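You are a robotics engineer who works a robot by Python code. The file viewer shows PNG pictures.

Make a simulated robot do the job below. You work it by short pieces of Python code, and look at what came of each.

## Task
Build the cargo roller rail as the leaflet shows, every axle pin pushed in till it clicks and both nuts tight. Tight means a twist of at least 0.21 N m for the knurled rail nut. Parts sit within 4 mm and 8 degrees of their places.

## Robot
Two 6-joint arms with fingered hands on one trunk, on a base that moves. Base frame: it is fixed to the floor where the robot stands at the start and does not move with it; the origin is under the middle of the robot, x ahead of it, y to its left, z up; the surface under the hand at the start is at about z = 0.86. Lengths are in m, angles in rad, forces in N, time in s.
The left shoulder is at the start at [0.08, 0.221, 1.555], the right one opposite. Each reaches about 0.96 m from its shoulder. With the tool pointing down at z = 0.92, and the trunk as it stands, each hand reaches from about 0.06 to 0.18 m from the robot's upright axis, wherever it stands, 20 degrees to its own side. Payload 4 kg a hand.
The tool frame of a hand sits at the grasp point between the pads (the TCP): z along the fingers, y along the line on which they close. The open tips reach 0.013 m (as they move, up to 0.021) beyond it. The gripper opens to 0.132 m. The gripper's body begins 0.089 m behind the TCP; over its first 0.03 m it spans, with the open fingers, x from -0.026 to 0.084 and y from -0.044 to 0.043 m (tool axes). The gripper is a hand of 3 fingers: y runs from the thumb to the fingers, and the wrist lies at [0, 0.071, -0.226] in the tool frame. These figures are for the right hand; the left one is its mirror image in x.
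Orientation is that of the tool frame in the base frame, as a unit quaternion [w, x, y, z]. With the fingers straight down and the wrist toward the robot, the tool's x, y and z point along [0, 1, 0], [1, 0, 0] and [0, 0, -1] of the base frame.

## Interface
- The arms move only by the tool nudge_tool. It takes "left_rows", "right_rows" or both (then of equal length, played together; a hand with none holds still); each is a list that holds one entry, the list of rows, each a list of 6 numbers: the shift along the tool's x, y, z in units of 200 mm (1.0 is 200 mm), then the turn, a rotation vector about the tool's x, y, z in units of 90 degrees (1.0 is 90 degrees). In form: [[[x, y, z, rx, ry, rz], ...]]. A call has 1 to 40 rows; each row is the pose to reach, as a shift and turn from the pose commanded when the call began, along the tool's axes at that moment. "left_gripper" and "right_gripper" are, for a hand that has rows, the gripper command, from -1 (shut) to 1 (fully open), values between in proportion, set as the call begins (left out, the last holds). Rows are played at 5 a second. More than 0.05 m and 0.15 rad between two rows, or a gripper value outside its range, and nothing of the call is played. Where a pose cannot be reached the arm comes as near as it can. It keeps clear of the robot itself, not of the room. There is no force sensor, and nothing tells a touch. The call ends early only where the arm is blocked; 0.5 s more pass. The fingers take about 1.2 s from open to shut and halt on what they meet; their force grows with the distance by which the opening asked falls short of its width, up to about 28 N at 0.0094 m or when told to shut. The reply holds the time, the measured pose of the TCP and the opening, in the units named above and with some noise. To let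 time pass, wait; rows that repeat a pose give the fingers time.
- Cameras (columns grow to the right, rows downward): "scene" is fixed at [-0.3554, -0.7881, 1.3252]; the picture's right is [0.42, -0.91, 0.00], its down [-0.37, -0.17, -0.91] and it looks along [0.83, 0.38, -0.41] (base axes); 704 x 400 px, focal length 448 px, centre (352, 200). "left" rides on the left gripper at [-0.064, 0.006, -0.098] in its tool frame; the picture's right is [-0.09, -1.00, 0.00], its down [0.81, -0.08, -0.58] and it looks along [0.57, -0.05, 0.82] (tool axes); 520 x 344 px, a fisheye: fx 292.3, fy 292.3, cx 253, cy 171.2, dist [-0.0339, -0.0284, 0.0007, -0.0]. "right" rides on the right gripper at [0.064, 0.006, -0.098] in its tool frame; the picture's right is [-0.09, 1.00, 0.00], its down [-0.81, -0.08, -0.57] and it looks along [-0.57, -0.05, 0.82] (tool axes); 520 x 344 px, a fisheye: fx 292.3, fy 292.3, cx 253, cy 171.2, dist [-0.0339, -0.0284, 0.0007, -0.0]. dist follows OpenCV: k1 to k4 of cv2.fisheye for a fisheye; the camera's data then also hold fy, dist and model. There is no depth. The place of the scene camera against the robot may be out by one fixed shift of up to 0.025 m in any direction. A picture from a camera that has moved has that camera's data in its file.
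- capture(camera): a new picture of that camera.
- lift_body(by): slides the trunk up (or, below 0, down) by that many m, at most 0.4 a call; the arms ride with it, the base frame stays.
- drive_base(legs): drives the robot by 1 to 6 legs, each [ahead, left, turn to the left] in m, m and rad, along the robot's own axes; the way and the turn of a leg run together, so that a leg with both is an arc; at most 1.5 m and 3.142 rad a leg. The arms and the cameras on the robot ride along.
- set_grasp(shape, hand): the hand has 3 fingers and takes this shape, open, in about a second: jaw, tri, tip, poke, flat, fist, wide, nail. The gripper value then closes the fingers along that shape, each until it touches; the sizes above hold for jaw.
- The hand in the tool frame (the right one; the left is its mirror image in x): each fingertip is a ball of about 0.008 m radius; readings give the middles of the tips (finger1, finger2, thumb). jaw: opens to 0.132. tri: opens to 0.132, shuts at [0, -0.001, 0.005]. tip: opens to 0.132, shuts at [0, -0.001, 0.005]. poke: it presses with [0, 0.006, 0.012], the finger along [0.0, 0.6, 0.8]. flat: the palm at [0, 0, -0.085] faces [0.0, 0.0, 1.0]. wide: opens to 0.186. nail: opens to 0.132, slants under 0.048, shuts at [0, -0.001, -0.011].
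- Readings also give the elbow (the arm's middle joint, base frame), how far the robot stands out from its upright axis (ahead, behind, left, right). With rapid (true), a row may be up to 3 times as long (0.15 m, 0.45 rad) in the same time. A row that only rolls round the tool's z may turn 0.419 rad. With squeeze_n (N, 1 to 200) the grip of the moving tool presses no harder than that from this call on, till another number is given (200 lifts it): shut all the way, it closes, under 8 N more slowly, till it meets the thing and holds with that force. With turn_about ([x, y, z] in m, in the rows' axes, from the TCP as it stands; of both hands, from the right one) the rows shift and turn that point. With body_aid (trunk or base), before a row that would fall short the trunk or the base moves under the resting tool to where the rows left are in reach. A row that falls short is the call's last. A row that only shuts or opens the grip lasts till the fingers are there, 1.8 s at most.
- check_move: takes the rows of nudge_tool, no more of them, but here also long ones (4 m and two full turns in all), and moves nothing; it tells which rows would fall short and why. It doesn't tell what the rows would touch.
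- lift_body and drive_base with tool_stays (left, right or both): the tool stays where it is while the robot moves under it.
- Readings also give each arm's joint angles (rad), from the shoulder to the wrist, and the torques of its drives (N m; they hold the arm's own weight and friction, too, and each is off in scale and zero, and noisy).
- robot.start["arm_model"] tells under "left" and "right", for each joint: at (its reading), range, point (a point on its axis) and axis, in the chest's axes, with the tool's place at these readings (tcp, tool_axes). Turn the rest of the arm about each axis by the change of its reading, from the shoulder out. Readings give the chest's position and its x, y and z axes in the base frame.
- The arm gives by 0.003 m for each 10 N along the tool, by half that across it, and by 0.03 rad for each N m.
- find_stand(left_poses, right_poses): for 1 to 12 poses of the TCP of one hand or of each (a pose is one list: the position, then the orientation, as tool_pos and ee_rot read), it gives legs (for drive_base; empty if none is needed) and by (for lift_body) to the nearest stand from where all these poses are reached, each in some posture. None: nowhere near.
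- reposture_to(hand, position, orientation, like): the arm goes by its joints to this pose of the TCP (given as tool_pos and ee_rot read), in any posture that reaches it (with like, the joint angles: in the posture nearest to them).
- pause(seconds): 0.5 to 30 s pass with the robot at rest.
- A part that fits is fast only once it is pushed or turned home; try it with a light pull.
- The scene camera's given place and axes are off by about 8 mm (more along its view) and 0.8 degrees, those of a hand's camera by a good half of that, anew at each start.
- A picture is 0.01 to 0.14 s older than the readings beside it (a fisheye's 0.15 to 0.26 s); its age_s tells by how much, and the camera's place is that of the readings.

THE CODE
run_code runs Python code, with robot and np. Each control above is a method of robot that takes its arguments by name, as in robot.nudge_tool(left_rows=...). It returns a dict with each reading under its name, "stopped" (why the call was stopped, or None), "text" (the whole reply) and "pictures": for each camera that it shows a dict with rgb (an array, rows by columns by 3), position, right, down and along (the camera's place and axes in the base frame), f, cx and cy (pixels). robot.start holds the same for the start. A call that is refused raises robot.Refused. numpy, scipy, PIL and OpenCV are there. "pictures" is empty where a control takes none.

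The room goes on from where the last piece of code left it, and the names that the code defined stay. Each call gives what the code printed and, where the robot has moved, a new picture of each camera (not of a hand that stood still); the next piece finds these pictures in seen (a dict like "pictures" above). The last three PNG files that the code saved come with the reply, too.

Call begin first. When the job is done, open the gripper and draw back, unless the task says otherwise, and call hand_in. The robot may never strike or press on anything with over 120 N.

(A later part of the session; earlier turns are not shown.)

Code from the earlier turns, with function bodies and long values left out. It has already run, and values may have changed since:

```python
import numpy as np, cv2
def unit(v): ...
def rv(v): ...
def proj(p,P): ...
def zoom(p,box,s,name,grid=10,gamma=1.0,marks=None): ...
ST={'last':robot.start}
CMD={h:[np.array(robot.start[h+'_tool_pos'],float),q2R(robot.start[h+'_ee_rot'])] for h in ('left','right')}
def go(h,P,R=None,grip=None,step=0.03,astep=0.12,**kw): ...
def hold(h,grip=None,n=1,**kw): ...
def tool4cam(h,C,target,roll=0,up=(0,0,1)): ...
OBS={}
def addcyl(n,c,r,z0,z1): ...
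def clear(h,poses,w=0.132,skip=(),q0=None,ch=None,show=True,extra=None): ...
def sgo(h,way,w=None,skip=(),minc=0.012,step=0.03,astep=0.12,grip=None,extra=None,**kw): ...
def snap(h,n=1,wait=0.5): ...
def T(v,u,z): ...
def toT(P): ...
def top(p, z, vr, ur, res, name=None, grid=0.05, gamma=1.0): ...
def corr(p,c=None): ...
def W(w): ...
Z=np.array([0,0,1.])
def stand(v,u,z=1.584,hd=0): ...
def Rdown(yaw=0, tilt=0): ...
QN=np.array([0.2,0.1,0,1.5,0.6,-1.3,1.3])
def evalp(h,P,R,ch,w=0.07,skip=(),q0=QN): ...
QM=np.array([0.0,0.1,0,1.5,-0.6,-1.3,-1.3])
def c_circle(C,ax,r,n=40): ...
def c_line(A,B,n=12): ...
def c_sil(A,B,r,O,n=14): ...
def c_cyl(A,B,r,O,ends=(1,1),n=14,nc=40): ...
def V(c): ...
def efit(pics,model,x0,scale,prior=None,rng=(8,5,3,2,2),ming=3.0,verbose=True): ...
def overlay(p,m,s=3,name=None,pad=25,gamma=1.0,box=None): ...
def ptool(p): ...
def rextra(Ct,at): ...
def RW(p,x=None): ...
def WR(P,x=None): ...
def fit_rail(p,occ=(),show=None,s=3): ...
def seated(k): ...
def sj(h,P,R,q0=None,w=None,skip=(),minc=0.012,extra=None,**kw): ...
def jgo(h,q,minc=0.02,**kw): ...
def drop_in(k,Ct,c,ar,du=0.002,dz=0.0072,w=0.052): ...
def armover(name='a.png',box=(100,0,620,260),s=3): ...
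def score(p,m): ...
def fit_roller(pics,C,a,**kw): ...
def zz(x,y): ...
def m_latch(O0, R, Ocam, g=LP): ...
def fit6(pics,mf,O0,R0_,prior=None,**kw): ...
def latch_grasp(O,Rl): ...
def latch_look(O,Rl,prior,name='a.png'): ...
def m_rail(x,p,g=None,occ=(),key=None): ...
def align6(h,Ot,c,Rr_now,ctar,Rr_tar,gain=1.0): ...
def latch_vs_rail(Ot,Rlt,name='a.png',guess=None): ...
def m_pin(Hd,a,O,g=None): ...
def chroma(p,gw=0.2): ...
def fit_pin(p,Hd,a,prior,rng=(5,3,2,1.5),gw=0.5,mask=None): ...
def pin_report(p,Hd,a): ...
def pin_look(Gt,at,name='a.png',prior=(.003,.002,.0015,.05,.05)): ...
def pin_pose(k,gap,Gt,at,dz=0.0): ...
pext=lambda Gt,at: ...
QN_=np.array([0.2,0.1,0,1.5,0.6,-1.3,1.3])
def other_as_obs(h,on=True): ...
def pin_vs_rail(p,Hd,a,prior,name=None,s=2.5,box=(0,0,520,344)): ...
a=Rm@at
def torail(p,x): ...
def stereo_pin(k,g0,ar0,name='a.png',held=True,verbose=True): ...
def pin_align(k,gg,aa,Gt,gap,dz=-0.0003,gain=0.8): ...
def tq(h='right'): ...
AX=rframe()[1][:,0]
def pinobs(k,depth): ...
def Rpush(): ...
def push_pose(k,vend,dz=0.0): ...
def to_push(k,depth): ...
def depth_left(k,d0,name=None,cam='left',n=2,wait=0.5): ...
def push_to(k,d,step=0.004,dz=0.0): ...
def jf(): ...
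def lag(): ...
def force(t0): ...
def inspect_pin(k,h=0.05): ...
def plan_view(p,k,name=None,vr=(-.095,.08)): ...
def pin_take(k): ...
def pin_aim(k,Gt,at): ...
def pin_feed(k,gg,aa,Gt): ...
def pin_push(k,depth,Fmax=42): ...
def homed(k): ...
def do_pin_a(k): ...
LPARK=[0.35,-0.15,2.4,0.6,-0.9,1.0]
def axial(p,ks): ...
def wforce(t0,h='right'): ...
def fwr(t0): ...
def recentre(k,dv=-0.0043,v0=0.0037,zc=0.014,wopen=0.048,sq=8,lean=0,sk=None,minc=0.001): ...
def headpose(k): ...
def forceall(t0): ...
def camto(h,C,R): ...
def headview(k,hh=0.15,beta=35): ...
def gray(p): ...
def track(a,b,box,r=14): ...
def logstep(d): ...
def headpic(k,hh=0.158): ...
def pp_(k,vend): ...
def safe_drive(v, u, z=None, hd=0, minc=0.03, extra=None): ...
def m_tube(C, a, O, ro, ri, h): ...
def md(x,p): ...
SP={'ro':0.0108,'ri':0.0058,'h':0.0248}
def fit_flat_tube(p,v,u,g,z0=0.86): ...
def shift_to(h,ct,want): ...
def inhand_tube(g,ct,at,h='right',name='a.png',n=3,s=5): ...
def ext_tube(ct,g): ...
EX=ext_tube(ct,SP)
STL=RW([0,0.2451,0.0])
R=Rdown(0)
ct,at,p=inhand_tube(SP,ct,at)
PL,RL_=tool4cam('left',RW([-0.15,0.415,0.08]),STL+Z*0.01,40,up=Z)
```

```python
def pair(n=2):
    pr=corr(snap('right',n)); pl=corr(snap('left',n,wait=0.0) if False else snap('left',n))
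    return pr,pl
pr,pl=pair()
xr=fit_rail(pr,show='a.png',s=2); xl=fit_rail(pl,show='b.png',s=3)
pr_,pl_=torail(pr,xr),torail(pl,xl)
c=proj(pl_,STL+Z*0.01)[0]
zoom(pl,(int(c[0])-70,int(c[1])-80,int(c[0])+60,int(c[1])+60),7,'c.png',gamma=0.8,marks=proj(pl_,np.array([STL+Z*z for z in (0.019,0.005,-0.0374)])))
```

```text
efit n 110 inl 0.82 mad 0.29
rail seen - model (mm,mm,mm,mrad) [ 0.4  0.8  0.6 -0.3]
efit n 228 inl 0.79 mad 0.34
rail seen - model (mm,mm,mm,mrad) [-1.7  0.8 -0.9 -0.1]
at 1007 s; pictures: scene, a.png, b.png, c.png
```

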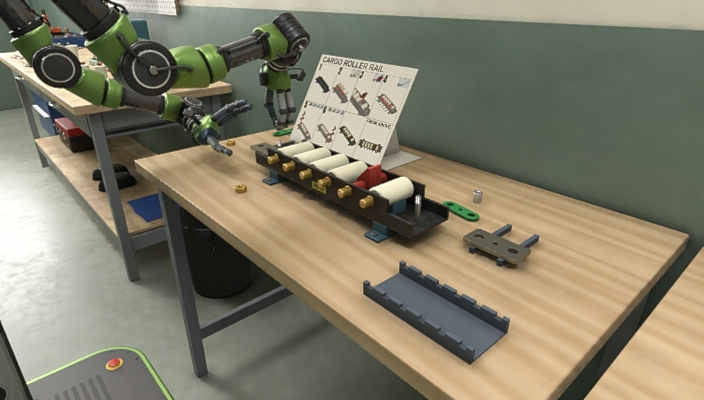

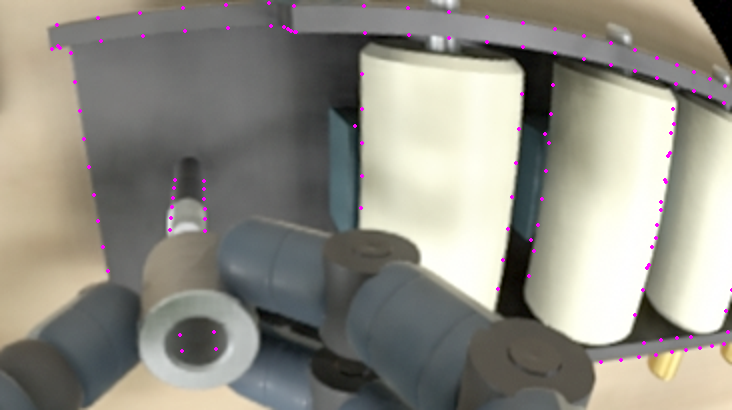

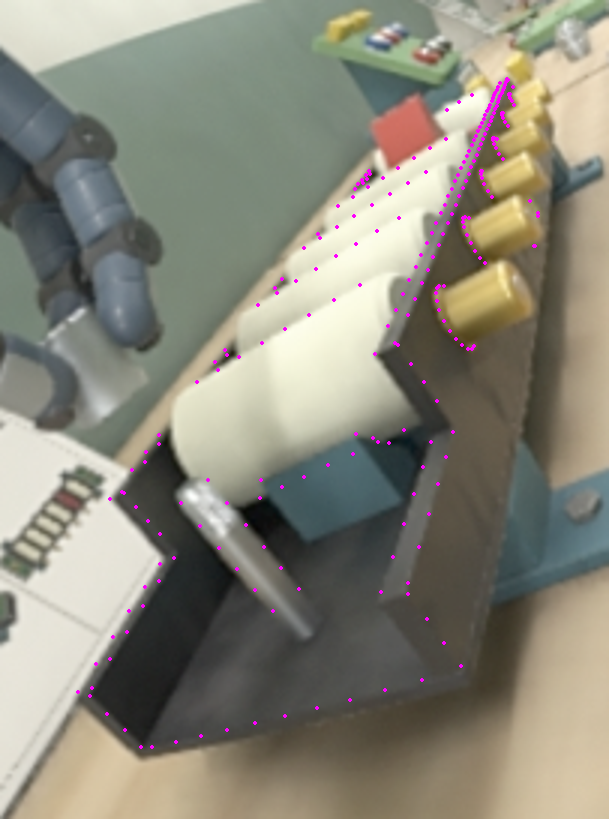

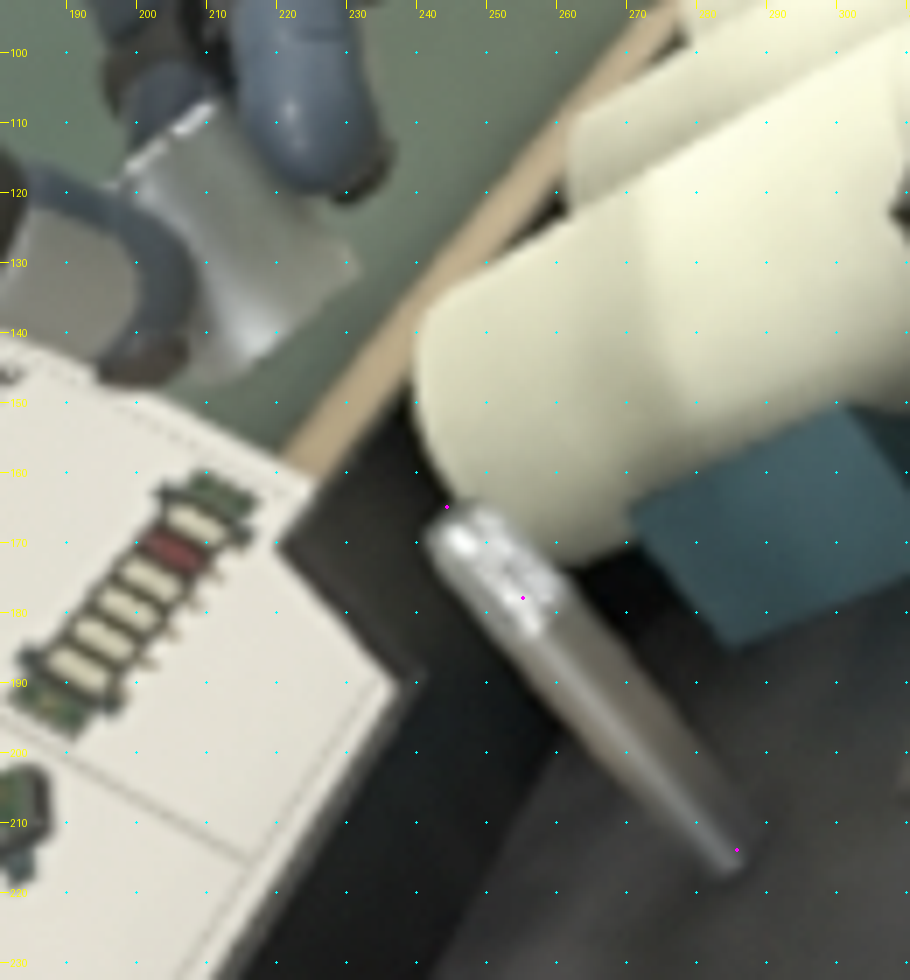

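```python
def m_stud(v,u,r,zt,O,zb=-0.03,r2=None):
    A=RW([v,u,zb]);B=RW([v,u,zt-0.012]);C=RW([v,u,zt-0.001]);
    m=[V(c) for c in c_sil(A,B,r if r2 is None else r2,O,12)]+[V(c) for c in c_sil(B,C,r,O,6)]
    m.append(V(c_circle(RW([v,u,zt]),Z,r-0.001,14)))
    return m
def hidden_by(m,O,cyls):
    out=[]
    for P,Tt,vis in m:
        vis=vis.copy()
        for A,B,r in cyls:
            s=np.linspace(0.02,0.98,60)[None,:,None]; Q=P[:,None,:]+(O-P)[:,None,:]*s**2
            a=unit(B-A); L=np.linalg.norm(B-A); t=(Q-A)@a; d=np.linalg.norm(Q-A-t[...,None]*a,axis=-1)
            vis&=~((t>0)&(t<L)&(d<r)).any(1)
        out.append((P,Tt,vis))
    return out
def held_world(p,c,a):
    Pt,Rt_=ptool(p); return Pt+Rt_@c,Rt_@a
Cw,aw=held_world(pr,ct,at); Cw=Cw+(pr_['position']-pr['position'])
def mdt(x,p):
    a=unit(np.array([x[3],x[4],1.0])); return m_tube(x[:3],a,p['position'],SP['ro'],SP['ri'],SP['h'])
xt=efit([pr_,pl_],mdt,np.r_[Cw,aw[:2]/aw[2]],[0.001]*3+[0.02]*2,prior=[0.003]*3+[0.1]*2,rng=(4,3,2,1.5))
a=unit(np.array([xt[3],xt[4],1.0]))
print('mono',WR(Cw),WR(Cw-aw*SP['h']),'stereo',WR(xt[:3]),WR(xt[:3]-a*SP['h']))
cy=[(xt[:3]-a*(SP['h']+0.001),xt[:3]+a*0.001,SP['ro']+0.001)]
mds=lambda x,p: hidden_by(m_stud(x[0],x[1],x[2],x[3],p['position'],r2=x[4]),p['position'],cy)
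xs=efit([pr_,pl_],mds,[0,0.2451,0.005,0.0165,0.0045],[0.001]*5,prior=[0.002,0.002,0.001,0.003,0.001],rng=(3,2,1.5))
print(xs)
overlay(pr_,mds(xs,pr_)+mdt(xt,pr_),6,'a.png',pad=12,gamma=0.8);overlay(pl_,mds(xs,pl_)+mdt(xt,pl_),7,'b.png',pad=12,gamma=0.8)
```

```text
Traceback (most recent call last):
  File "code127", line 21, in <module>
    xt=efit([pr_,pl_],mdt,np.r_[Cw,aw[:2]/aw[2]],[0.001]*3+[0.02]*2,prior=[0.003]*3+[0.1]*2,rng=(4,3,2,1.5))
IndexError: boolean index did not match indexed array along axis 0; size of axis is 130 but size of corresponding boolean axis is 100
at 1007 s; pictures: none, as the robot has not moved
```

```python
def m_tube(C,a,O,ro,ri,h):
    m=c_cyl(C-a*h,C,ro,O,n=10,nc=40)
    P_,T_=c_circle(C,a,ri,30)
    m.append((P_,T_,np.full(len(P_),np.dot(unit(O-C),a)>0.2)))
    return m
xt=efit([pr_,pl_],mdt,np.r_[Cw,aw[:2]/aw[2]],[0.001]*3+[0.02]*2,prior=[0.003]*3+[0.1]*2,rng=(4,3,2,1.5))
a=unit(np.array([xt[3],xt[4],1.0]))
print('mono',WR(Cw),WR(Cw-aw*SP['h']),'stereo',WR(xt[:3]),WR(xt[:3]-a*SP['h']))
cy=[(xt[:3]-a*(SP['h']+0.001),xt[:3]+a*0.001,SP['ro']+0.001)]
mds=lambda x,p: hidden_by(m_stud(x[0],x[1],x[2],x[3],p['position'],r2=x[4]),p['position'],cy)
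xs=efit([pr_,pl_],mds,[0,0.2451,0.005,0.0165,0.0045],[0.001]*5,prior=[0.002,0.002,0.001,0.003,0.001],rng=(3,2,1.5))
print(xs)
overlay(pr_,mds(xs,pr_)+mdt(xt,pr_),6,'a.png',pad=12,gamma=0.8);overlay(pl_,mds(xs,pl_)+mdt(xt,pl_),7,'b.png',pad=12,gamma=0.8)
```

```text
efit n 137 inl 0.78 mad 0.36
mono [0.0034 0.2416 0.0712] [0.0032 0.2428 0.0464] stereo [0.0034 0.2423 0.0712] [0.0034 0.2428 0.0464]
efit n 84 inl 0.76 mad 0.32
[-0.0002  0.2457  0.0048  0.0173  0.005 ]
at 1007 s; pictures: a.png, b.png
```

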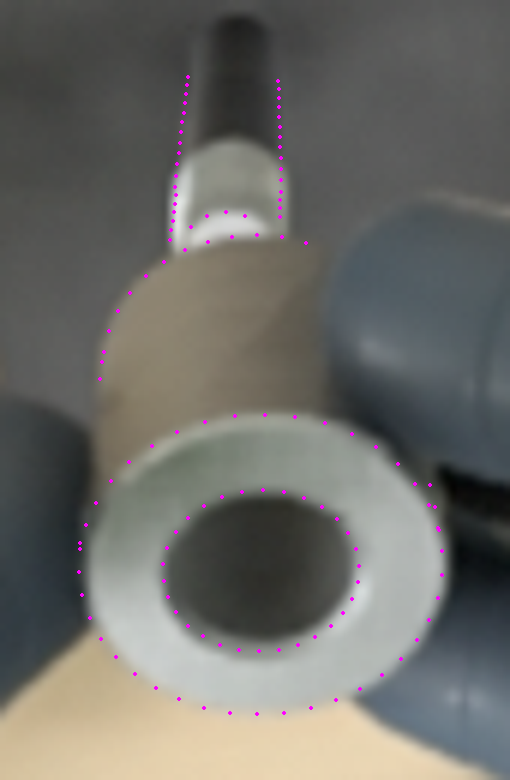

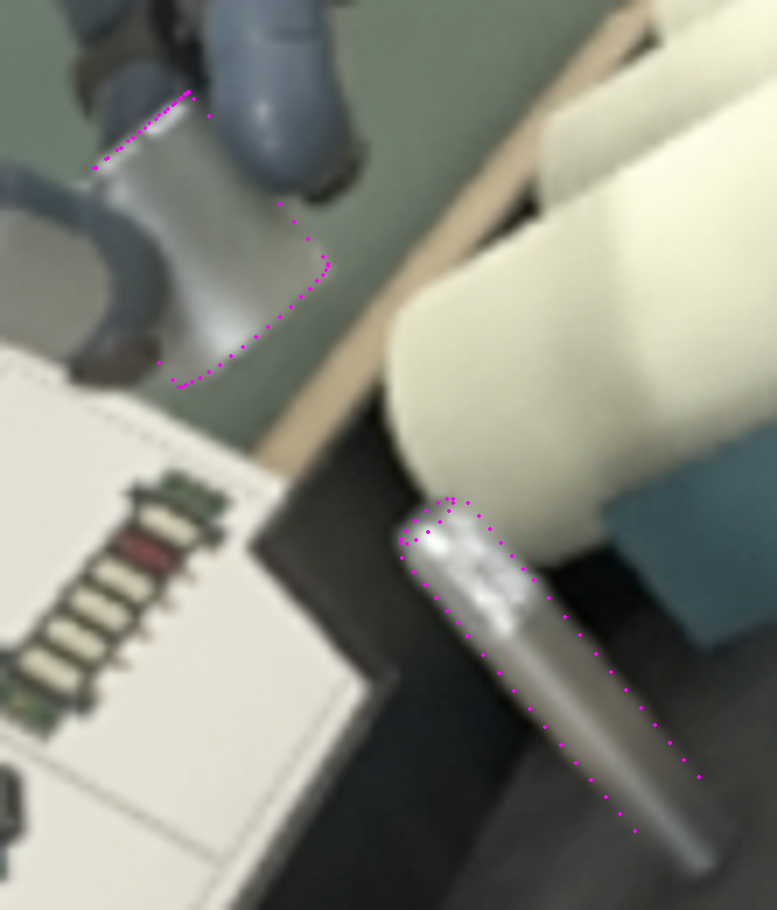

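```python
STUD={'L':np.array([-0.0002,0.2456,0.0173]),'R':np.array([0,-0.2451,0.0173])}
def stereo_tube(g,ct,at,side,show=True,use_left=True):
    pr=corr(snap('right',2)); ps=[pr]
    if use_left: ps.append(corr(snap('left',2)))
    pp=[torail(p,fit_rail(p)) for p in ps]
    Cw,aw=held_world(pr,ct,at); off=pp[0]['position']-pr['position']; Cw=Cw+off
    def mdt(x,p):
        a=unit(np.array([x[3],x[4],1.0])); return m_tube(x[:3],a,p['position'],g['ro'],g['ri'],g['h'])
    xt=efit(pp,mdt,np.r_[Cw,aw[:2]/aw[2]],[0.001]*3+[0.02]*2,prior=[0.002]*3+[0.07]*2,rng=(4,3,2,1.5))
    a=unit(np.array([xt[3],xt[4],1.0]))
    top_,bot_=WR(xt[:3]),WR(xt[:3]-a*g['h']); s=STUD[side]
    print('top-stud',np.round((top_-s)*1000,1),'bottom-stud',np.round((bot_-s)*1000,1))
    Pt,Rt_=ptool(pr); ct=Rt_.T@(xt[:3]-off-Pt); at=Rt_.T@a
    if show:
        cy=[(xt[:3]-a*(g['h']+0.001),xt[:3]+a*0.001,g['ro']+0.001)]
        for p,nm in zip(pp,'ab'):
            overlay(p,hidden_by(m_stud(s[0],s[1],0.005,s[2],p['position']),p['position'],cy)+mdt(xt,p),6,nm+'.png',pad=20,gamma=0.8)
    return top_,bot_,ct,at
def move_part(h,pt_tool,now_rail,want_rail,a_now=None,step=0.006,gain=1.0):
    # move so the held point goes from now to want (rail frame); turn about it so that its axis a_now (world) is upright
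    P,R=CMD[h]; X=P+R@pt_tool
    if a_now is not None: R=rv(np.cross(a_now,Z)*gain)@R
    X=X+(RW(want_rail)-RW(now_rail))
    go(h,X-R@pt_tool,R,step=step,quiet=True)
bt=ct-at*SP['h']
move_part('right',bt,WR(xt[:3]-a*SP['h']),STUD['L']+[0,0,0.004],a)
top_,bot_,ct,at=stereo_tube(SP,ct,at,'L')
```

```text
efit n 91 inl 0.91 mad 0.34
rail seen - model (mm,mm,mm,mrad) [-0.4  0.  -0.2 -0.3]
efit n 215 inl 0.78 mad 0.34
rail seen - model (mm,mm,mm,mrad) [-1.7  0.8 -0.9  0.1]
efit n 137 inl 0.79 mad 0.37
top-stud [-0.6  0.3 28.5] bottom-stud [-0.6  0.4  3.7]
at 1010 s; pictures: scene, right, a.png, b.png
```

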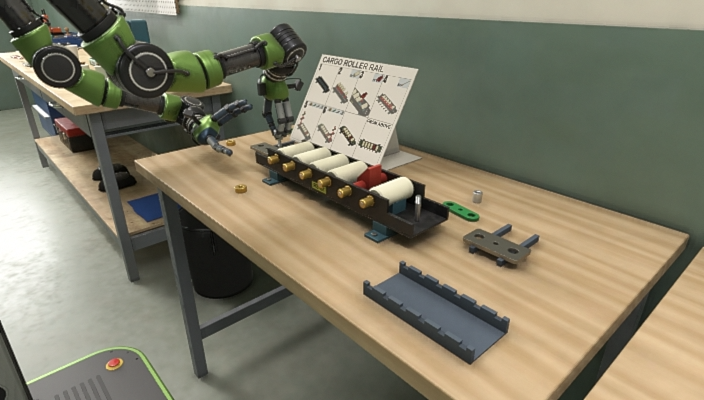

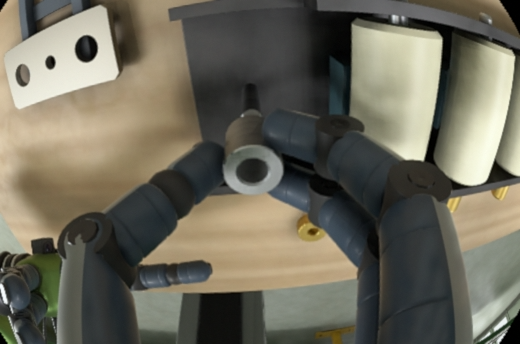

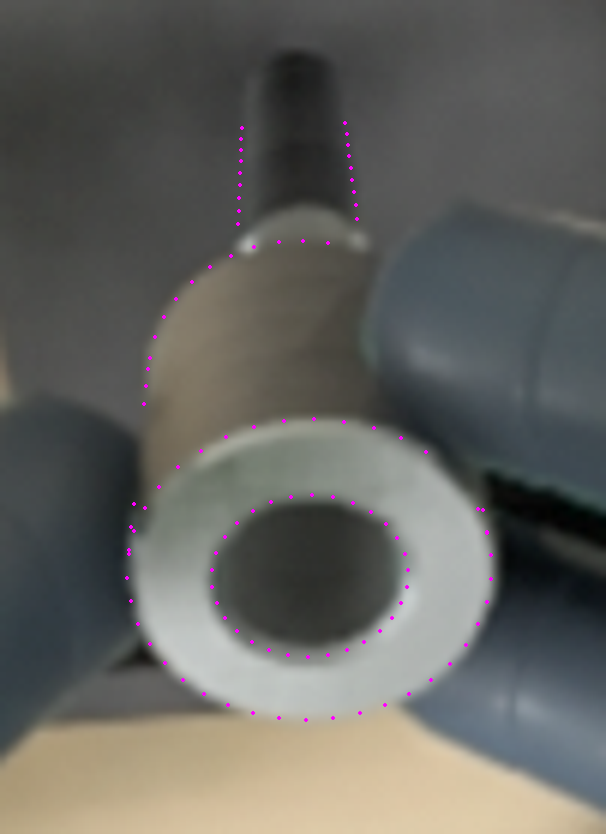

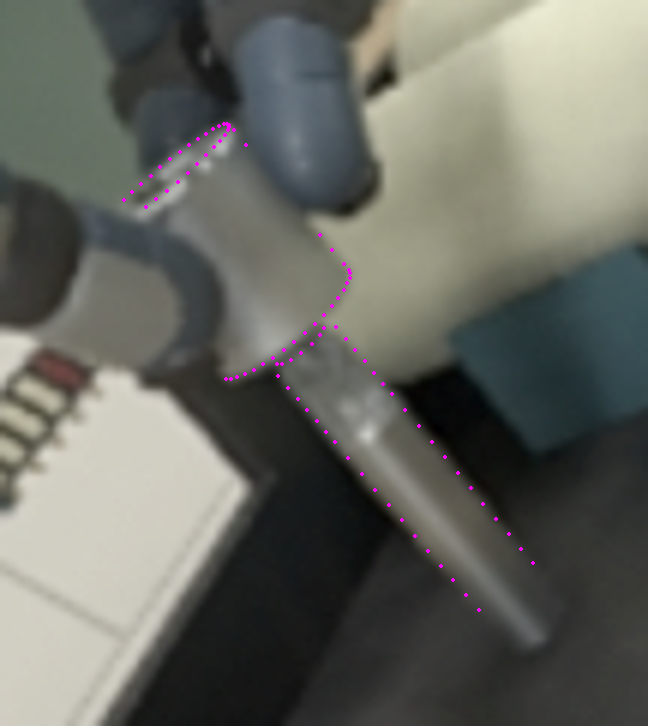

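```python
def lower(dz,step=0.003,fmax=6,h='right',log=True):
    t0=tq(); P0,R0_=CMD[h]; n=int(np.ceil(dz/step))
    for i in range(1,n+1):
        go(h,P0-Z*dz*i/n,R0_,step=0.004,quiet=True)
        F=forceall(t0)
        if log: print('%.1f'%(dz*i/n*1000),F,lag()[0])
        if abs(F[2])>fmax: print('force!'); return False
    return True
STUD['L'][1]=0.2453
move_part('right',ct,top_,np.r_[STUD['L'][:2],top_[2]-0.001])
ok=lower(0.012)
top_,bot_,ct2,at2=stereo_tube(SP,ct,at,'L')
print(ct,ct2)
```

```text
3.0 [0.  0.1 0.3] [-1.7  1.1 -1.7]
6.0 [-0.4 -0.1  1.6] [-1.8  0.9 -1. ]
9.0 [-0.4 -0.4  0.9] [-2.5  1.1 -0.2]
12.0 [-0.7 -0.3 -0.4] [-3.   0.3 -1.5]
efit n 86 inl 0.87 mad 0.25
rail seen - model (mm,mm,mm,mrad) [-0.   0.2 -0.4 -0.5]
efit n 209 inl 0.78 mad 0.35
rail seen - model (mm,mm,mm,mrad) [-1.7  0.7 -0.9  0.3]
efit n 139 inl 0.81 mad 0.32
top-stud [ 0.2  0.4 15.3] bottom-stud [ 0.1  0.5 -9.5]
[ 0.0009  0.0019 -0.0046] [ 0.0007  0.0018 -0.0043]
at 1014 s; pictures: scene, right, a.png, b.png
```

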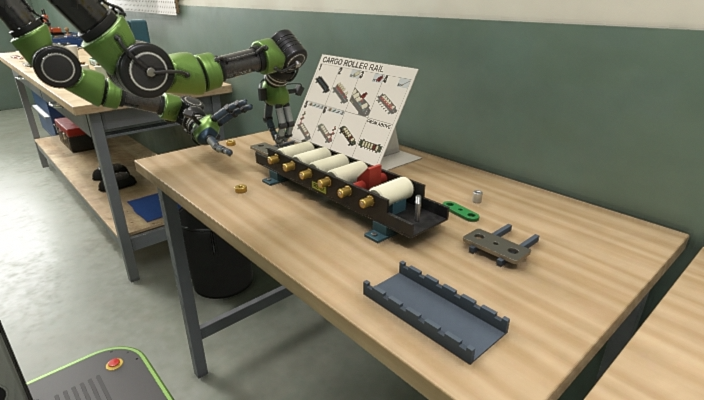

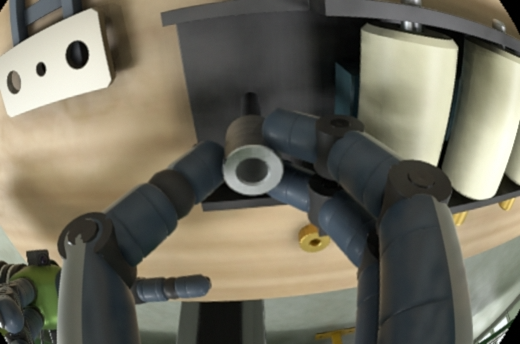

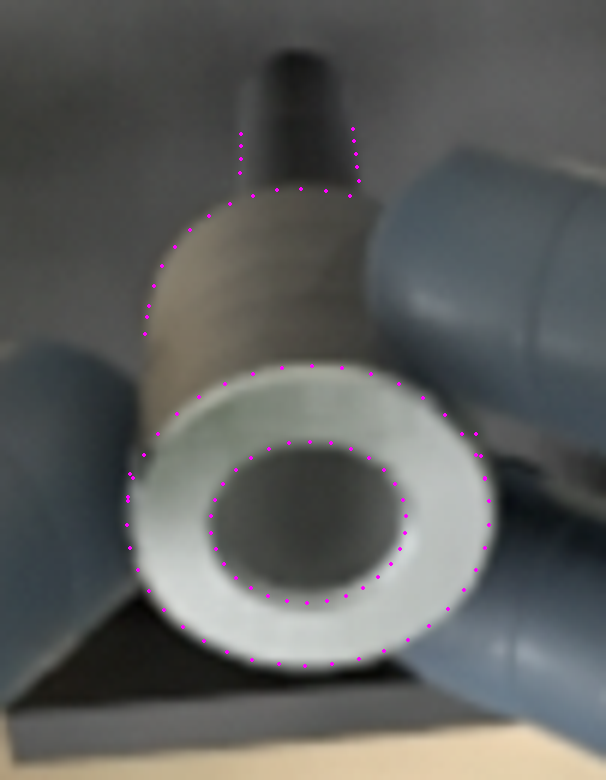

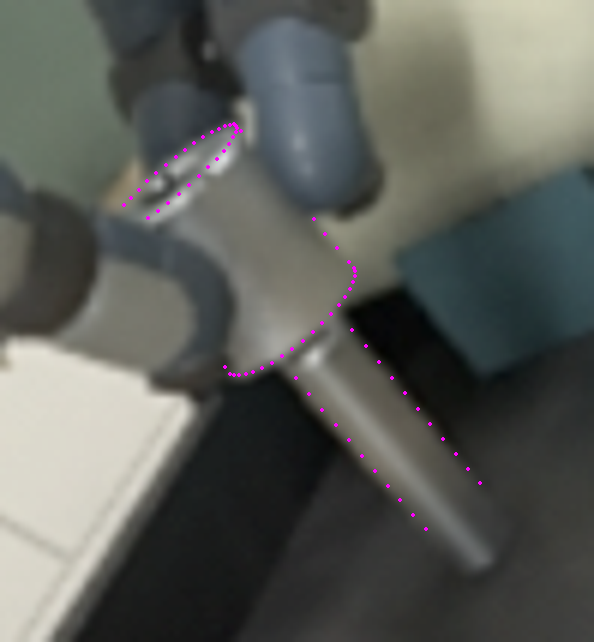

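```python
P,R=CMD['right']
clear('right',[(P-Z*0.045,R)],0.024,skip=('studL',))
ok=lower(0.042,step=0.007)
ok=lower(0.005,step=0.001,fmax=3)
top_,bot_,ct2,at2=stereo_tube(SP,ct,at,'L')
print(top_,bot_,ct,ct2)
```

```text
clear right [('floor', (0.005, 0, 18)), ('R0', (0.006, 0, 14)), ('V01', (0.009, 0, 12)), ('P0', (0.025, 0, 14))] n 1 ikerr 0.0000 margin 0.46 q [-0.01  0.49  1.05  0.68 -1.55  1.56]
7.0 [ 0.7  0.  -1.4] [-2.   0.2 -0.9]
14.0 [ 0.8  0.8 -1. ] [-1.3 -0.4 -0.7]
21.0 [ 0.4  0.  -1.1] [-1.2  0.9 -0.6]
28.0 [0.4 0.1 0.3] [-1.5 -0.5 -0.3]
35.0 [ 0.4  0.2 -0.5] [-2.1  1.5 -0.3]
42.0 [ 0.3  0.  -0.8] [-1.9  1.5 -0.7]
1.0 [-0.1 -0.  -0.2] [-0.4 -0.3 -1.4]
2.0 [0.1 0.9 0.1] [-1.1  0.8  0.2]
3.0 [-0.4  0.5  1.7] [-1.3  0.7 -0.7]
4.0 [-0.6 -0.1  1.2] [-1.9  0.3 -1.6]
5.0 [-0.2  0.  -2.4] [-1.9  0.5 -2.1]
efit n 66 inl 0.82 mad 0.31
rail seen - model (mm,mm,mm,mrad) [-0.7 -0.5 -0.2 -3.8]
efit n 211 inl 0.78 mad 0.40
rail seen - model (mm,mm,mm,mrad) [-1.9  1.  -0.8 -0.2]
efit n 150 inl 0.67 mad 0.40
top-stud [  0.3   0.4 -29.8] bottom-stud [  0.    0.6 -54.6]
[ 0.0001  0.2457 -0.0125] [-0.0002  0.2459 -0.0373] [ 0.0009  0.0019 -0.0046] [ 0.0011  0.0021 -0.0051]
at 1022 s; pictures: scene, right, a.png, b.png
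```

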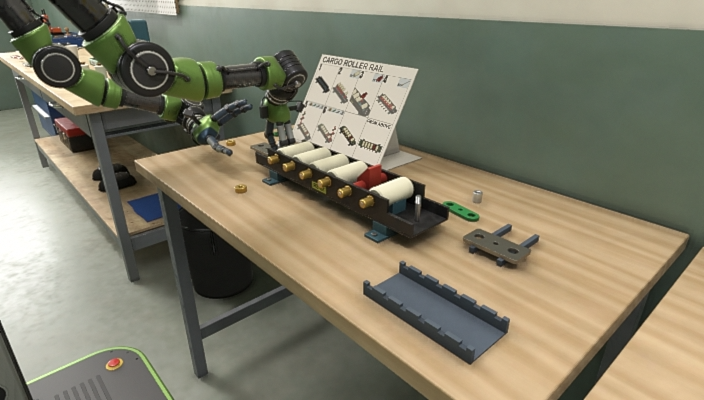

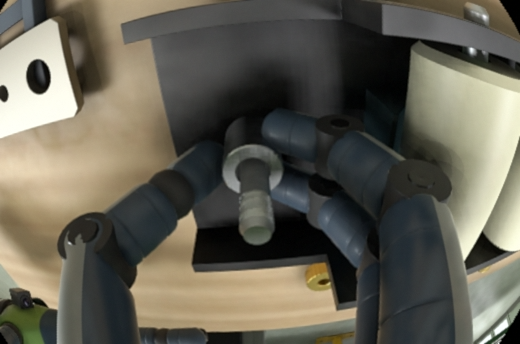

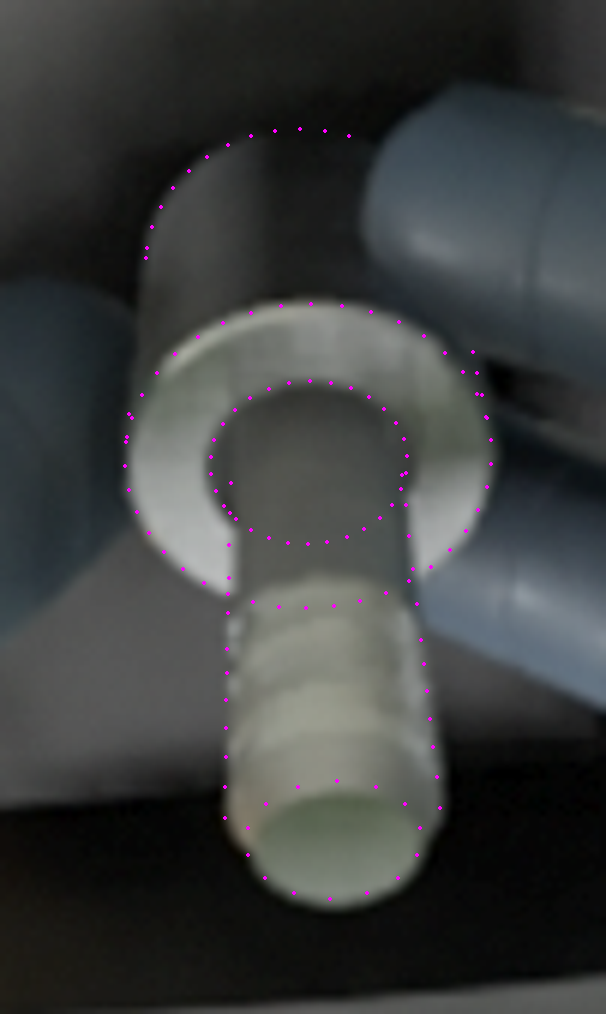

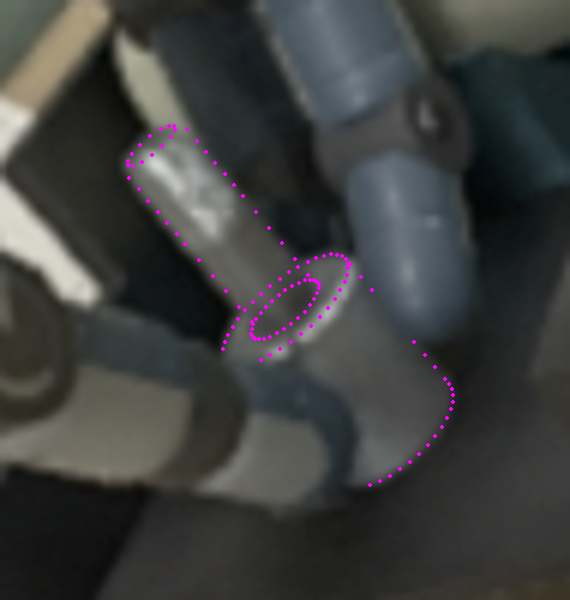

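```python
hold('right',W(0.024),4,quiet=True)
go('right',CMD['right'][0]+Z*0.07,step=0.012,quiet=True)
print(ST['last']['right_grip_width'])
hold('right',1,2,quiet=True)
go('right',CMD['right'][0]+Z*0.02,quiet=True)
other_as_obs('right',True)
jgo('left',np.array(LPARK) if len(LPARK)==7 else np.insert(np.array(LPARK),2,0.0)) if False else None
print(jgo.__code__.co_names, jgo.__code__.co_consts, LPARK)
```

```text
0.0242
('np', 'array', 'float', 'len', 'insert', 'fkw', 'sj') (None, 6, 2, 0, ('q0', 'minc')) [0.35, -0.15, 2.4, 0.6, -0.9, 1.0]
at 1028 s; pictures: scene, right
```

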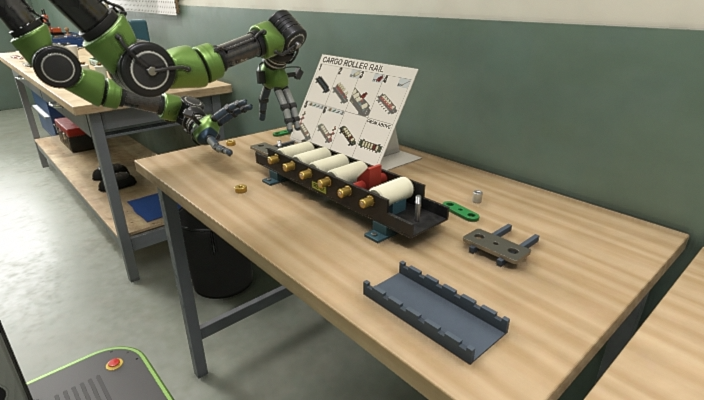

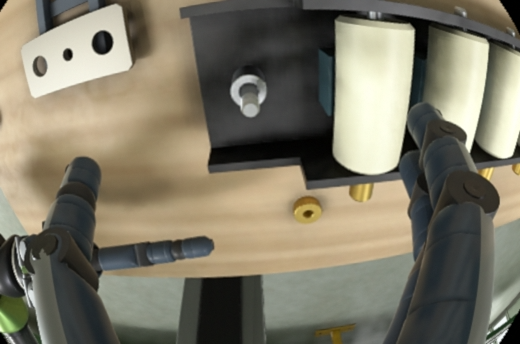

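```python
jgo('left',LPARK)
other_as_obs('right',False)
addcyl('spL',RW([0,0.2453,0])[:2],0.011,0.89,0.92) if False else None
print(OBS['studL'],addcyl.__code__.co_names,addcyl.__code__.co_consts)
PLc=T(0.677,0.285,0.8795)
for st in [(0.0,0.30,1.5),(0.03,0.40,1.47),(0.05,0.36,1.47),(0.08,0.33,1.47)]:
    ch=stand(*st)
    print(st,'pick',[evalp('right',PLc+Z*dz,Rdown(180),ch,w=0.128,skip=('plateL',),q0=QM) for dz in (0.08,0.0045)])
for st in [(0.0,0.15,1.5),(0.0,0.08,1.5),(0.03,0.05,1.5),(0.05,0.0,1.5),(0.0,0.08,1.45)]:
    ch=stand(*st)
    print(st,'place',[evalp('right',STL+Z*dz,Rdown(270),ch,w=0.116,skip=('studL',),q0=QM) for dz in (0.05,-0.005)])
    for C in ([-0.15,0.245+0.17,0.08],[-0.2,0.245+0.13,0.08],[-0.22,0.245+0.08,0.08]):
        for roll in (20,40,60):
            P,R_=tool4cam('left',RW(C),STL+Z*0.01,roll,up=Z)
            e=evalp('left',P,R_,ch,w=0.132,q0=QN_)
            if e is not None and e[1]>0.15: print('    ',np.round(C,2),roll,e)
```

```text
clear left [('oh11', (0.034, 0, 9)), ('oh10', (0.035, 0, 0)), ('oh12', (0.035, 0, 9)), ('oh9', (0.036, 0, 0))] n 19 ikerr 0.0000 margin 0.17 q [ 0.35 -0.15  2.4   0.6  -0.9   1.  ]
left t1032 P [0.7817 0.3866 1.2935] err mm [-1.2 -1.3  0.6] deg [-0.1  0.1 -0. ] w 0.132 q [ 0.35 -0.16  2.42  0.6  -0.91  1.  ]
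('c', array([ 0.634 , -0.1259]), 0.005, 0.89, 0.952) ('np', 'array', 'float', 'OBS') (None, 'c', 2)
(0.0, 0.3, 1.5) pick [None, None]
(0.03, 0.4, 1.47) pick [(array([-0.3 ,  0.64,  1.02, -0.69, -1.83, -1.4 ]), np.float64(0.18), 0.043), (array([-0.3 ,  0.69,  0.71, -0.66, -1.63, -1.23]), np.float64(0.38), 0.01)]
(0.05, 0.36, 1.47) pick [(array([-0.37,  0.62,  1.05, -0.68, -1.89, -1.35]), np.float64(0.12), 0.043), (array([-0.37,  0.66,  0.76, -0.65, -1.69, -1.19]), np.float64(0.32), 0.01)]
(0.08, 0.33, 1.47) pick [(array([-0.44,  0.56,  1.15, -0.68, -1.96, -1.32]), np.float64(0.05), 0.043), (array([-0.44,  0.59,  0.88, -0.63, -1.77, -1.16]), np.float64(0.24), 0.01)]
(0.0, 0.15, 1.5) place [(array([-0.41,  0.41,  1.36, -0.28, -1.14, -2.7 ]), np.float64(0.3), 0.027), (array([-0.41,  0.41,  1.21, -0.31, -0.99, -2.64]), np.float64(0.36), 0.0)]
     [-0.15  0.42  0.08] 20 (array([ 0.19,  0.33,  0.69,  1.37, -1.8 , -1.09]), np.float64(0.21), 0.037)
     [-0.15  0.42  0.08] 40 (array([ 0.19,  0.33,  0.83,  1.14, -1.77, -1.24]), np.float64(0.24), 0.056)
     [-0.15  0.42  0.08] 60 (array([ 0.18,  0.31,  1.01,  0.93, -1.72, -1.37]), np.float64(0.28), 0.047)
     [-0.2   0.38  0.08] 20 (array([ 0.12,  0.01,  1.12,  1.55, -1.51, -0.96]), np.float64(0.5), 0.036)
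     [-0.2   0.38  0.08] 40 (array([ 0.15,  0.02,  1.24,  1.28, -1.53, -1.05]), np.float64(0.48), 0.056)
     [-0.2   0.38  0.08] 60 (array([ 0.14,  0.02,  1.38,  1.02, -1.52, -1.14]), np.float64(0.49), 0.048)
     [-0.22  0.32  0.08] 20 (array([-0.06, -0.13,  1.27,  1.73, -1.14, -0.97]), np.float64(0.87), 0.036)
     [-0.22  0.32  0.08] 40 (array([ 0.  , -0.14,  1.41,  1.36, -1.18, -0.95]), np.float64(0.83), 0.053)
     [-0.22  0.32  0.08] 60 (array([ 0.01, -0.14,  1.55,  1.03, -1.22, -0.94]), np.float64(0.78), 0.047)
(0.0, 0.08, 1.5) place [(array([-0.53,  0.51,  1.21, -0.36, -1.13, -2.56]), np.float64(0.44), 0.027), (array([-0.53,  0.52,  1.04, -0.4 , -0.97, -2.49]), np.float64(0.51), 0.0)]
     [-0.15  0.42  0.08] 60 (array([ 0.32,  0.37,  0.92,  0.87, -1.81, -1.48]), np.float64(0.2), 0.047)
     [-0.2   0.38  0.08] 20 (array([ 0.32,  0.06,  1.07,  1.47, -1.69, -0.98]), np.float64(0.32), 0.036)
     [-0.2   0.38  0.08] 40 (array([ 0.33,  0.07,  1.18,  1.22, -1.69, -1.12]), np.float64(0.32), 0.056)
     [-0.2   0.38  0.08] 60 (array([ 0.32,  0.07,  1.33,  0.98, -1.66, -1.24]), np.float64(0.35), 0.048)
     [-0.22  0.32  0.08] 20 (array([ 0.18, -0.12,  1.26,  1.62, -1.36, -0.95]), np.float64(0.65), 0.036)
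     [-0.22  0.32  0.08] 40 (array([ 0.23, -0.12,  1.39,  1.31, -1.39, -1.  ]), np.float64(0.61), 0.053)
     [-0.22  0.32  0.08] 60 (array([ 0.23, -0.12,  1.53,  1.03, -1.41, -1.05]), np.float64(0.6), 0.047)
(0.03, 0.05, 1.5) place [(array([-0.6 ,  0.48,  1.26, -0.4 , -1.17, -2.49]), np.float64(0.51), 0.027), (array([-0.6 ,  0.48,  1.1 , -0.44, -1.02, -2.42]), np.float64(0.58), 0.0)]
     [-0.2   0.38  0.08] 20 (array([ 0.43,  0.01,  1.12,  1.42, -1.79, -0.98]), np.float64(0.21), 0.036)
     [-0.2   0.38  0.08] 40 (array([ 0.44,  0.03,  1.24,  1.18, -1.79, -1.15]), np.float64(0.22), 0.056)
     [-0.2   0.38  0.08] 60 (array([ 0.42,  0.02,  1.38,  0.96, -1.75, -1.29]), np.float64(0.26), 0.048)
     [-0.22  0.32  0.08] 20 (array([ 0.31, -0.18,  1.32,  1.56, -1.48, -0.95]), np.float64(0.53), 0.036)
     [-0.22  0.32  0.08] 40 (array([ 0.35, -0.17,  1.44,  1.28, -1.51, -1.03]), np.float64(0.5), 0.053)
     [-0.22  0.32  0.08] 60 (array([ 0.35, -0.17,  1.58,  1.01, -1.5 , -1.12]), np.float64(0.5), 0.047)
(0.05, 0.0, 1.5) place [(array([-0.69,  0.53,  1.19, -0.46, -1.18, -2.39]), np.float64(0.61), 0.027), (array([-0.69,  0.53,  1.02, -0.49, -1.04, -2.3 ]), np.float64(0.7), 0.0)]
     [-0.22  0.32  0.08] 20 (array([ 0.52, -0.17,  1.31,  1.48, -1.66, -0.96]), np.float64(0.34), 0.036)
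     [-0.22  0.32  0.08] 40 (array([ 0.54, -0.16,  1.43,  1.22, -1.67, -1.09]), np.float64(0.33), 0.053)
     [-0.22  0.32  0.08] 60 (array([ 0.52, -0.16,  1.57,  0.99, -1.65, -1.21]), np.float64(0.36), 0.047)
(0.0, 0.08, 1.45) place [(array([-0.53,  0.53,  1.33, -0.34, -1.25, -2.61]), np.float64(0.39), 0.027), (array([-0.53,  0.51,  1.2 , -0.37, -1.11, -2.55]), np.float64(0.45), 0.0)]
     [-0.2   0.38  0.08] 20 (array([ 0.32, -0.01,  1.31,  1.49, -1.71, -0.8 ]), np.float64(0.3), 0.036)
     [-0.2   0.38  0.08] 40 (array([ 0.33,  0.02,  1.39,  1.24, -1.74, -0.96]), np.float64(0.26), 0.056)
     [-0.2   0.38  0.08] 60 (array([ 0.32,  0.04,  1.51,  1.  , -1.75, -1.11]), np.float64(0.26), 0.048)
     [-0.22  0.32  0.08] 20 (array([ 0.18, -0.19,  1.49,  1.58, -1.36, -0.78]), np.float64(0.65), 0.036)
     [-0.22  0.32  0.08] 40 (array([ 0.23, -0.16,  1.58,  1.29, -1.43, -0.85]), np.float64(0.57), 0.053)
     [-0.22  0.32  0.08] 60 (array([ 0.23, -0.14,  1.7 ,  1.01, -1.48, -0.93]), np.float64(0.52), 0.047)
at 1032 s; pictures: scene, left
```

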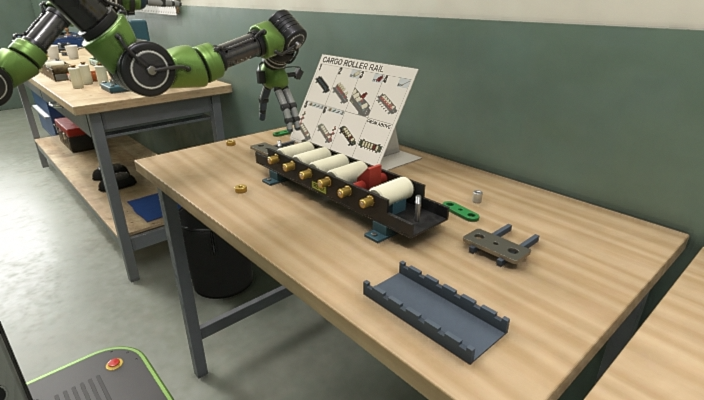

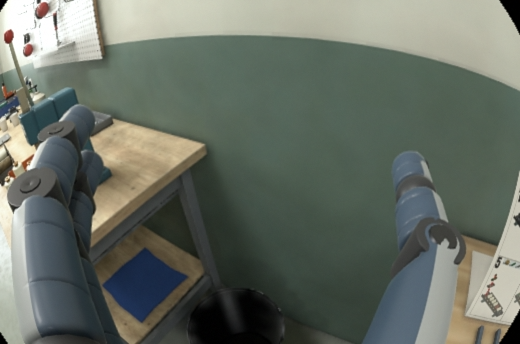

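```python
addcyl('spL',toT(RW([0,0.2453,0]))[:2]*0+RW([0,0.2453,0])[:2],0.011,0.89,0.92)
print(OBS['spL'],OBS['studL'])
go('right',CMD['right'][0]+Z*0.02-AX*0.03,Rdown(0,10),quiet=True)
safe_drive(0.03,0.40,1.49)
sj('right',PLc+Z*0.07+AX*0.03,Rdown(180),q0=QM,w=0.132)
p1=corr(snap('right',3))
sgo('right',[(PLc+Z*0.035-AX*0.01,Rdown(180))],w=0.132)
p2=corr(snap('right',3))
top(p1,0.8825,(0.63,0.83),(0.2,0.37),0.00025,'a.png',grid=0.01)
top(p2,0.8825,(0.63,0.73),(0.2,0.37),0.00015,'b.png',grid=0.01)
```

```text
('c', array([ 0.634 , -0.1257]), 0.011, 0.89, 0.92) ('c', array([ 0.634 , -0.1259]), 0.005, 0.89, 0.952)
drive clearance 0.044
base [ 0.027  0.401 -0.322  1.491] R [0.631  0.2467 1.0151] L [0.5914 0.7742 1.2854]
clear right [('bwl', (0.038, 28, 18)), ('leafstand', (0.046, 22, 9)), ('plateL', (0.047, 25, 18)), ('leaf', (0.051, 18, 9))] n 29 ikerr 0.0000 margin 0.23 q [-0.29  0.78  0.68 -0.67 -1.67 -1.28]
right t1045 P [ 0.7631 -0.0251  0.9489] err mm [ 1.3 -0.4 -0.6] deg [-0.  -0.  -0.2] w 0.1311 q [-0.3   0.76  0.72 -0.67 -1.68 -1.28]
clear right [('plateL', (0.021, 1, 18)), ('bwl', (0.028, 0, 18)), ('floor', (0.03, 1, 18)), ('table', (0.041, 1, 18))] n 2 ikerr 0.0000 margin 0.32 q [-0.31  0.62  0.85 -0.66 -1.69 -1.27]
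right t1046 P [ 0.727  -0.0095  0.9134] err mm [ 1.7 -1.1 -1.1] deg [-0.  -0.  -0.2] w 0.1311 q [-0.31  0.61  0.87 -0.66 -1.7  -1.27]
at 1047 s; pictures: scene, right, left, a.png, b.png
```

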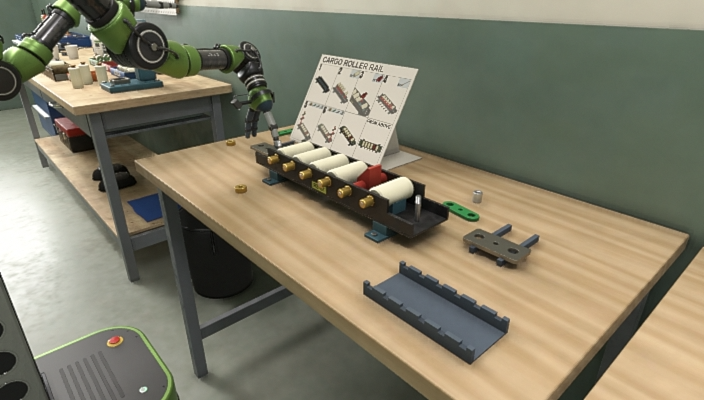

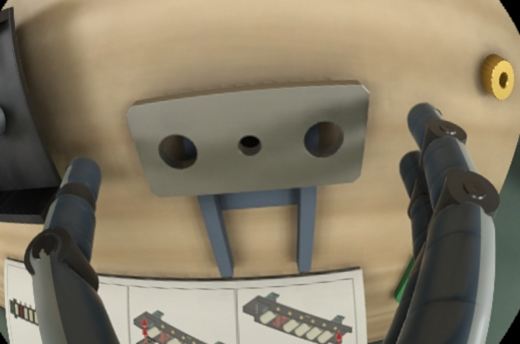

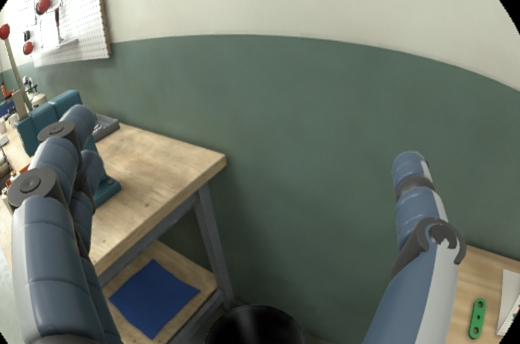

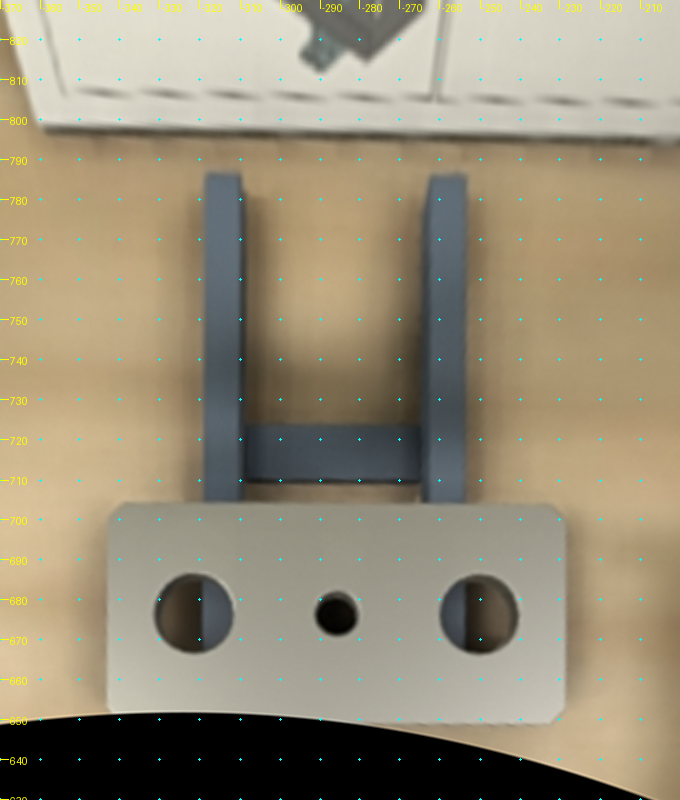

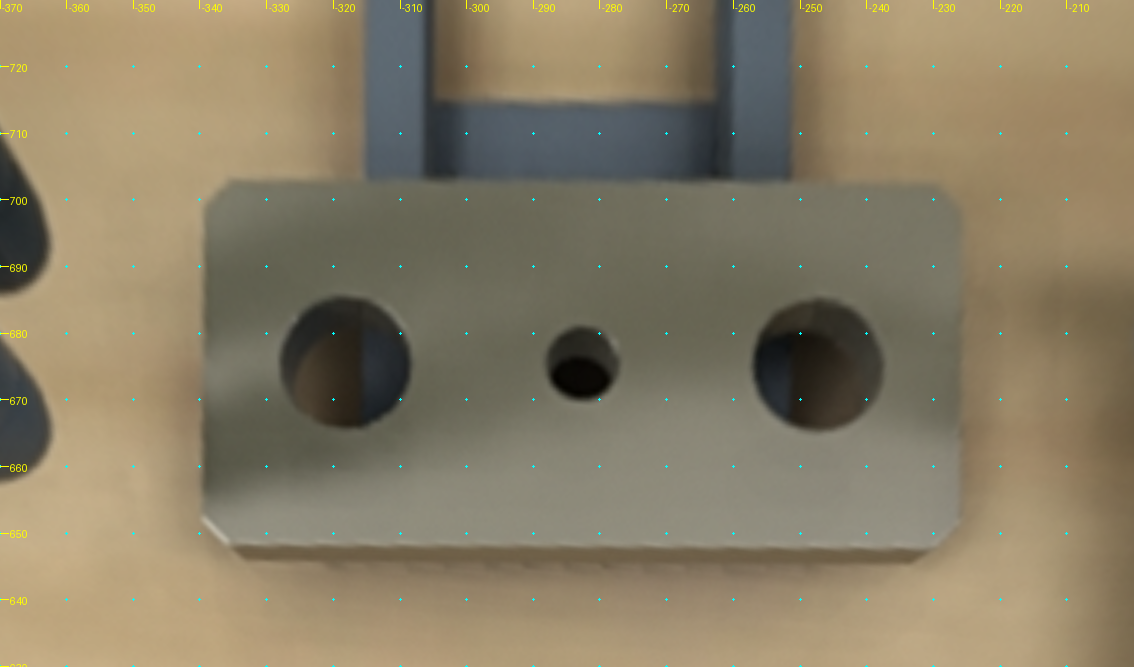

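```python
sgo('right',[(PLc+Z*0.05-AX*0.02,Rdown(180,-30))],w=0.132)
p3=corr(snap('right',3))
PL_={'hl':0.058,'hw':0.028,'t':0.008,'rc':0.0058,'rb':0.010,'db':0.036,'ch':0.0045}
def m_plate(O,R,Oc,g):
    # O: centre of top face; R columns: long, wide, up
    hl,hw,t,ch=g['hl'],g['hw'],g['t'],g['ch']; m=[]
    f=lambda a,b,c=0: O+R@np.array([a,b,c])
    for (a0,b0,a1,b1,n,N) in [(-hl+ch+.002,hw,hl-ch-.002,hw,(0,1,0),20),(-hl+ch+.002,-hw,hl-ch-.002,-hw,(0,-1,0),20),(hl,-hw+ch+.002,hl,hw-ch-.002,(1,0,0),10),(-hl,-hw+ch+.002,-hl,hw-ch-.002,(-1,0,0),10)]:
        m.append(V(c_line(f(a0,b0),f(a1,b1),N)))
        P_,T_=c_line(f(a0,b0,-t),f(a1,b1,-t),N)
        d=Oc-P_; d/=np.linalg.norm(d,axis=1)[:,None]
        m.append((P_,T_,d@(R@np.array(n,float))>0.15))
    m.append(V(c_circle(f(0,0),R[:,2],g['rc'],20)))
    for s in (-1,1): m.append(V(c_circle(f(s*g['db'],0),R[:,2],g['rb'],26)))
    return m
def Rflat(yaw): # long axis at yaw from +v
    a=T(np.cos(np.radians(yaw)),np.sin(np.radians(yaw)),0); return np.c_[a,np.cross(Z,a),Z]
ps=[p1,p2,p3]; ids={p['id']:i for i,p in enumerate(ps)}
def mdp(x,p):
    g=dict(PL_,hl=x[4],hw=x[5],t=x[6],rc=x[7],rb=x[8],db=x[9]); i=ids[p['id']]
    return m_plate(T(x[0],x[1],x[2])+T(*x[10+3*i:13+3*i]),Rflat(np.degrees(x[3])),p['position'],g)
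x0=np.r_[0.677,0.2845,0.881,np.radians(89.8),0.0575,0.0278,0.008,0.0056,0.01,0.036,0,0.0015,0,0,-0.0015,0,0,0,0]
x=efit(ps,mdp,x0,[0.001]*3+[0.01]+[0.001]*15,prior=[0.01,0.01,0.01,0.1]+[0.003]*6+[0.001]*9)
print(np.round(x[:10],4),np.round(x[10:]*1000,1))
overlay(p2,mdp(x,p2),4,'a.png',pad=15);overlay(p3,mdp(x,p3),4,'b.png',pad=35)
```

```text
clear right [('plateL', (0.023, 0, 0)), ('bwl', (0.031, 0, 18)), ('floor', (0.031, 0, 18)), ('table', (0.043, 0, 0))] n 5 ikerr 0.0000 margin 0.33 q [-0.39  0.25  1.4  -0.83 -1.51 -1.  ]
right t1048 P [ 0.7162 -0.0055  0.9292] err mm [ 0.  -1.2 -0.3] deg [ 0.3  0.1 -0.3] w 0.1311 q [-0.39  0.24  1.41 -0.83 -1.52 -1.  ]
efit n 418 inl 0.97 mad 0.20
[0.6766 0.2842 0.8814 1.566  0.0577 0.0278 0.0075 0.0054 0.0099 0.0359] [ 0.2  1.7  0.  -0.2 -1.5 -0.6  0.  -1.4  0.9]
at 1049 s; pictures: scene, right, a.png, b.png
```

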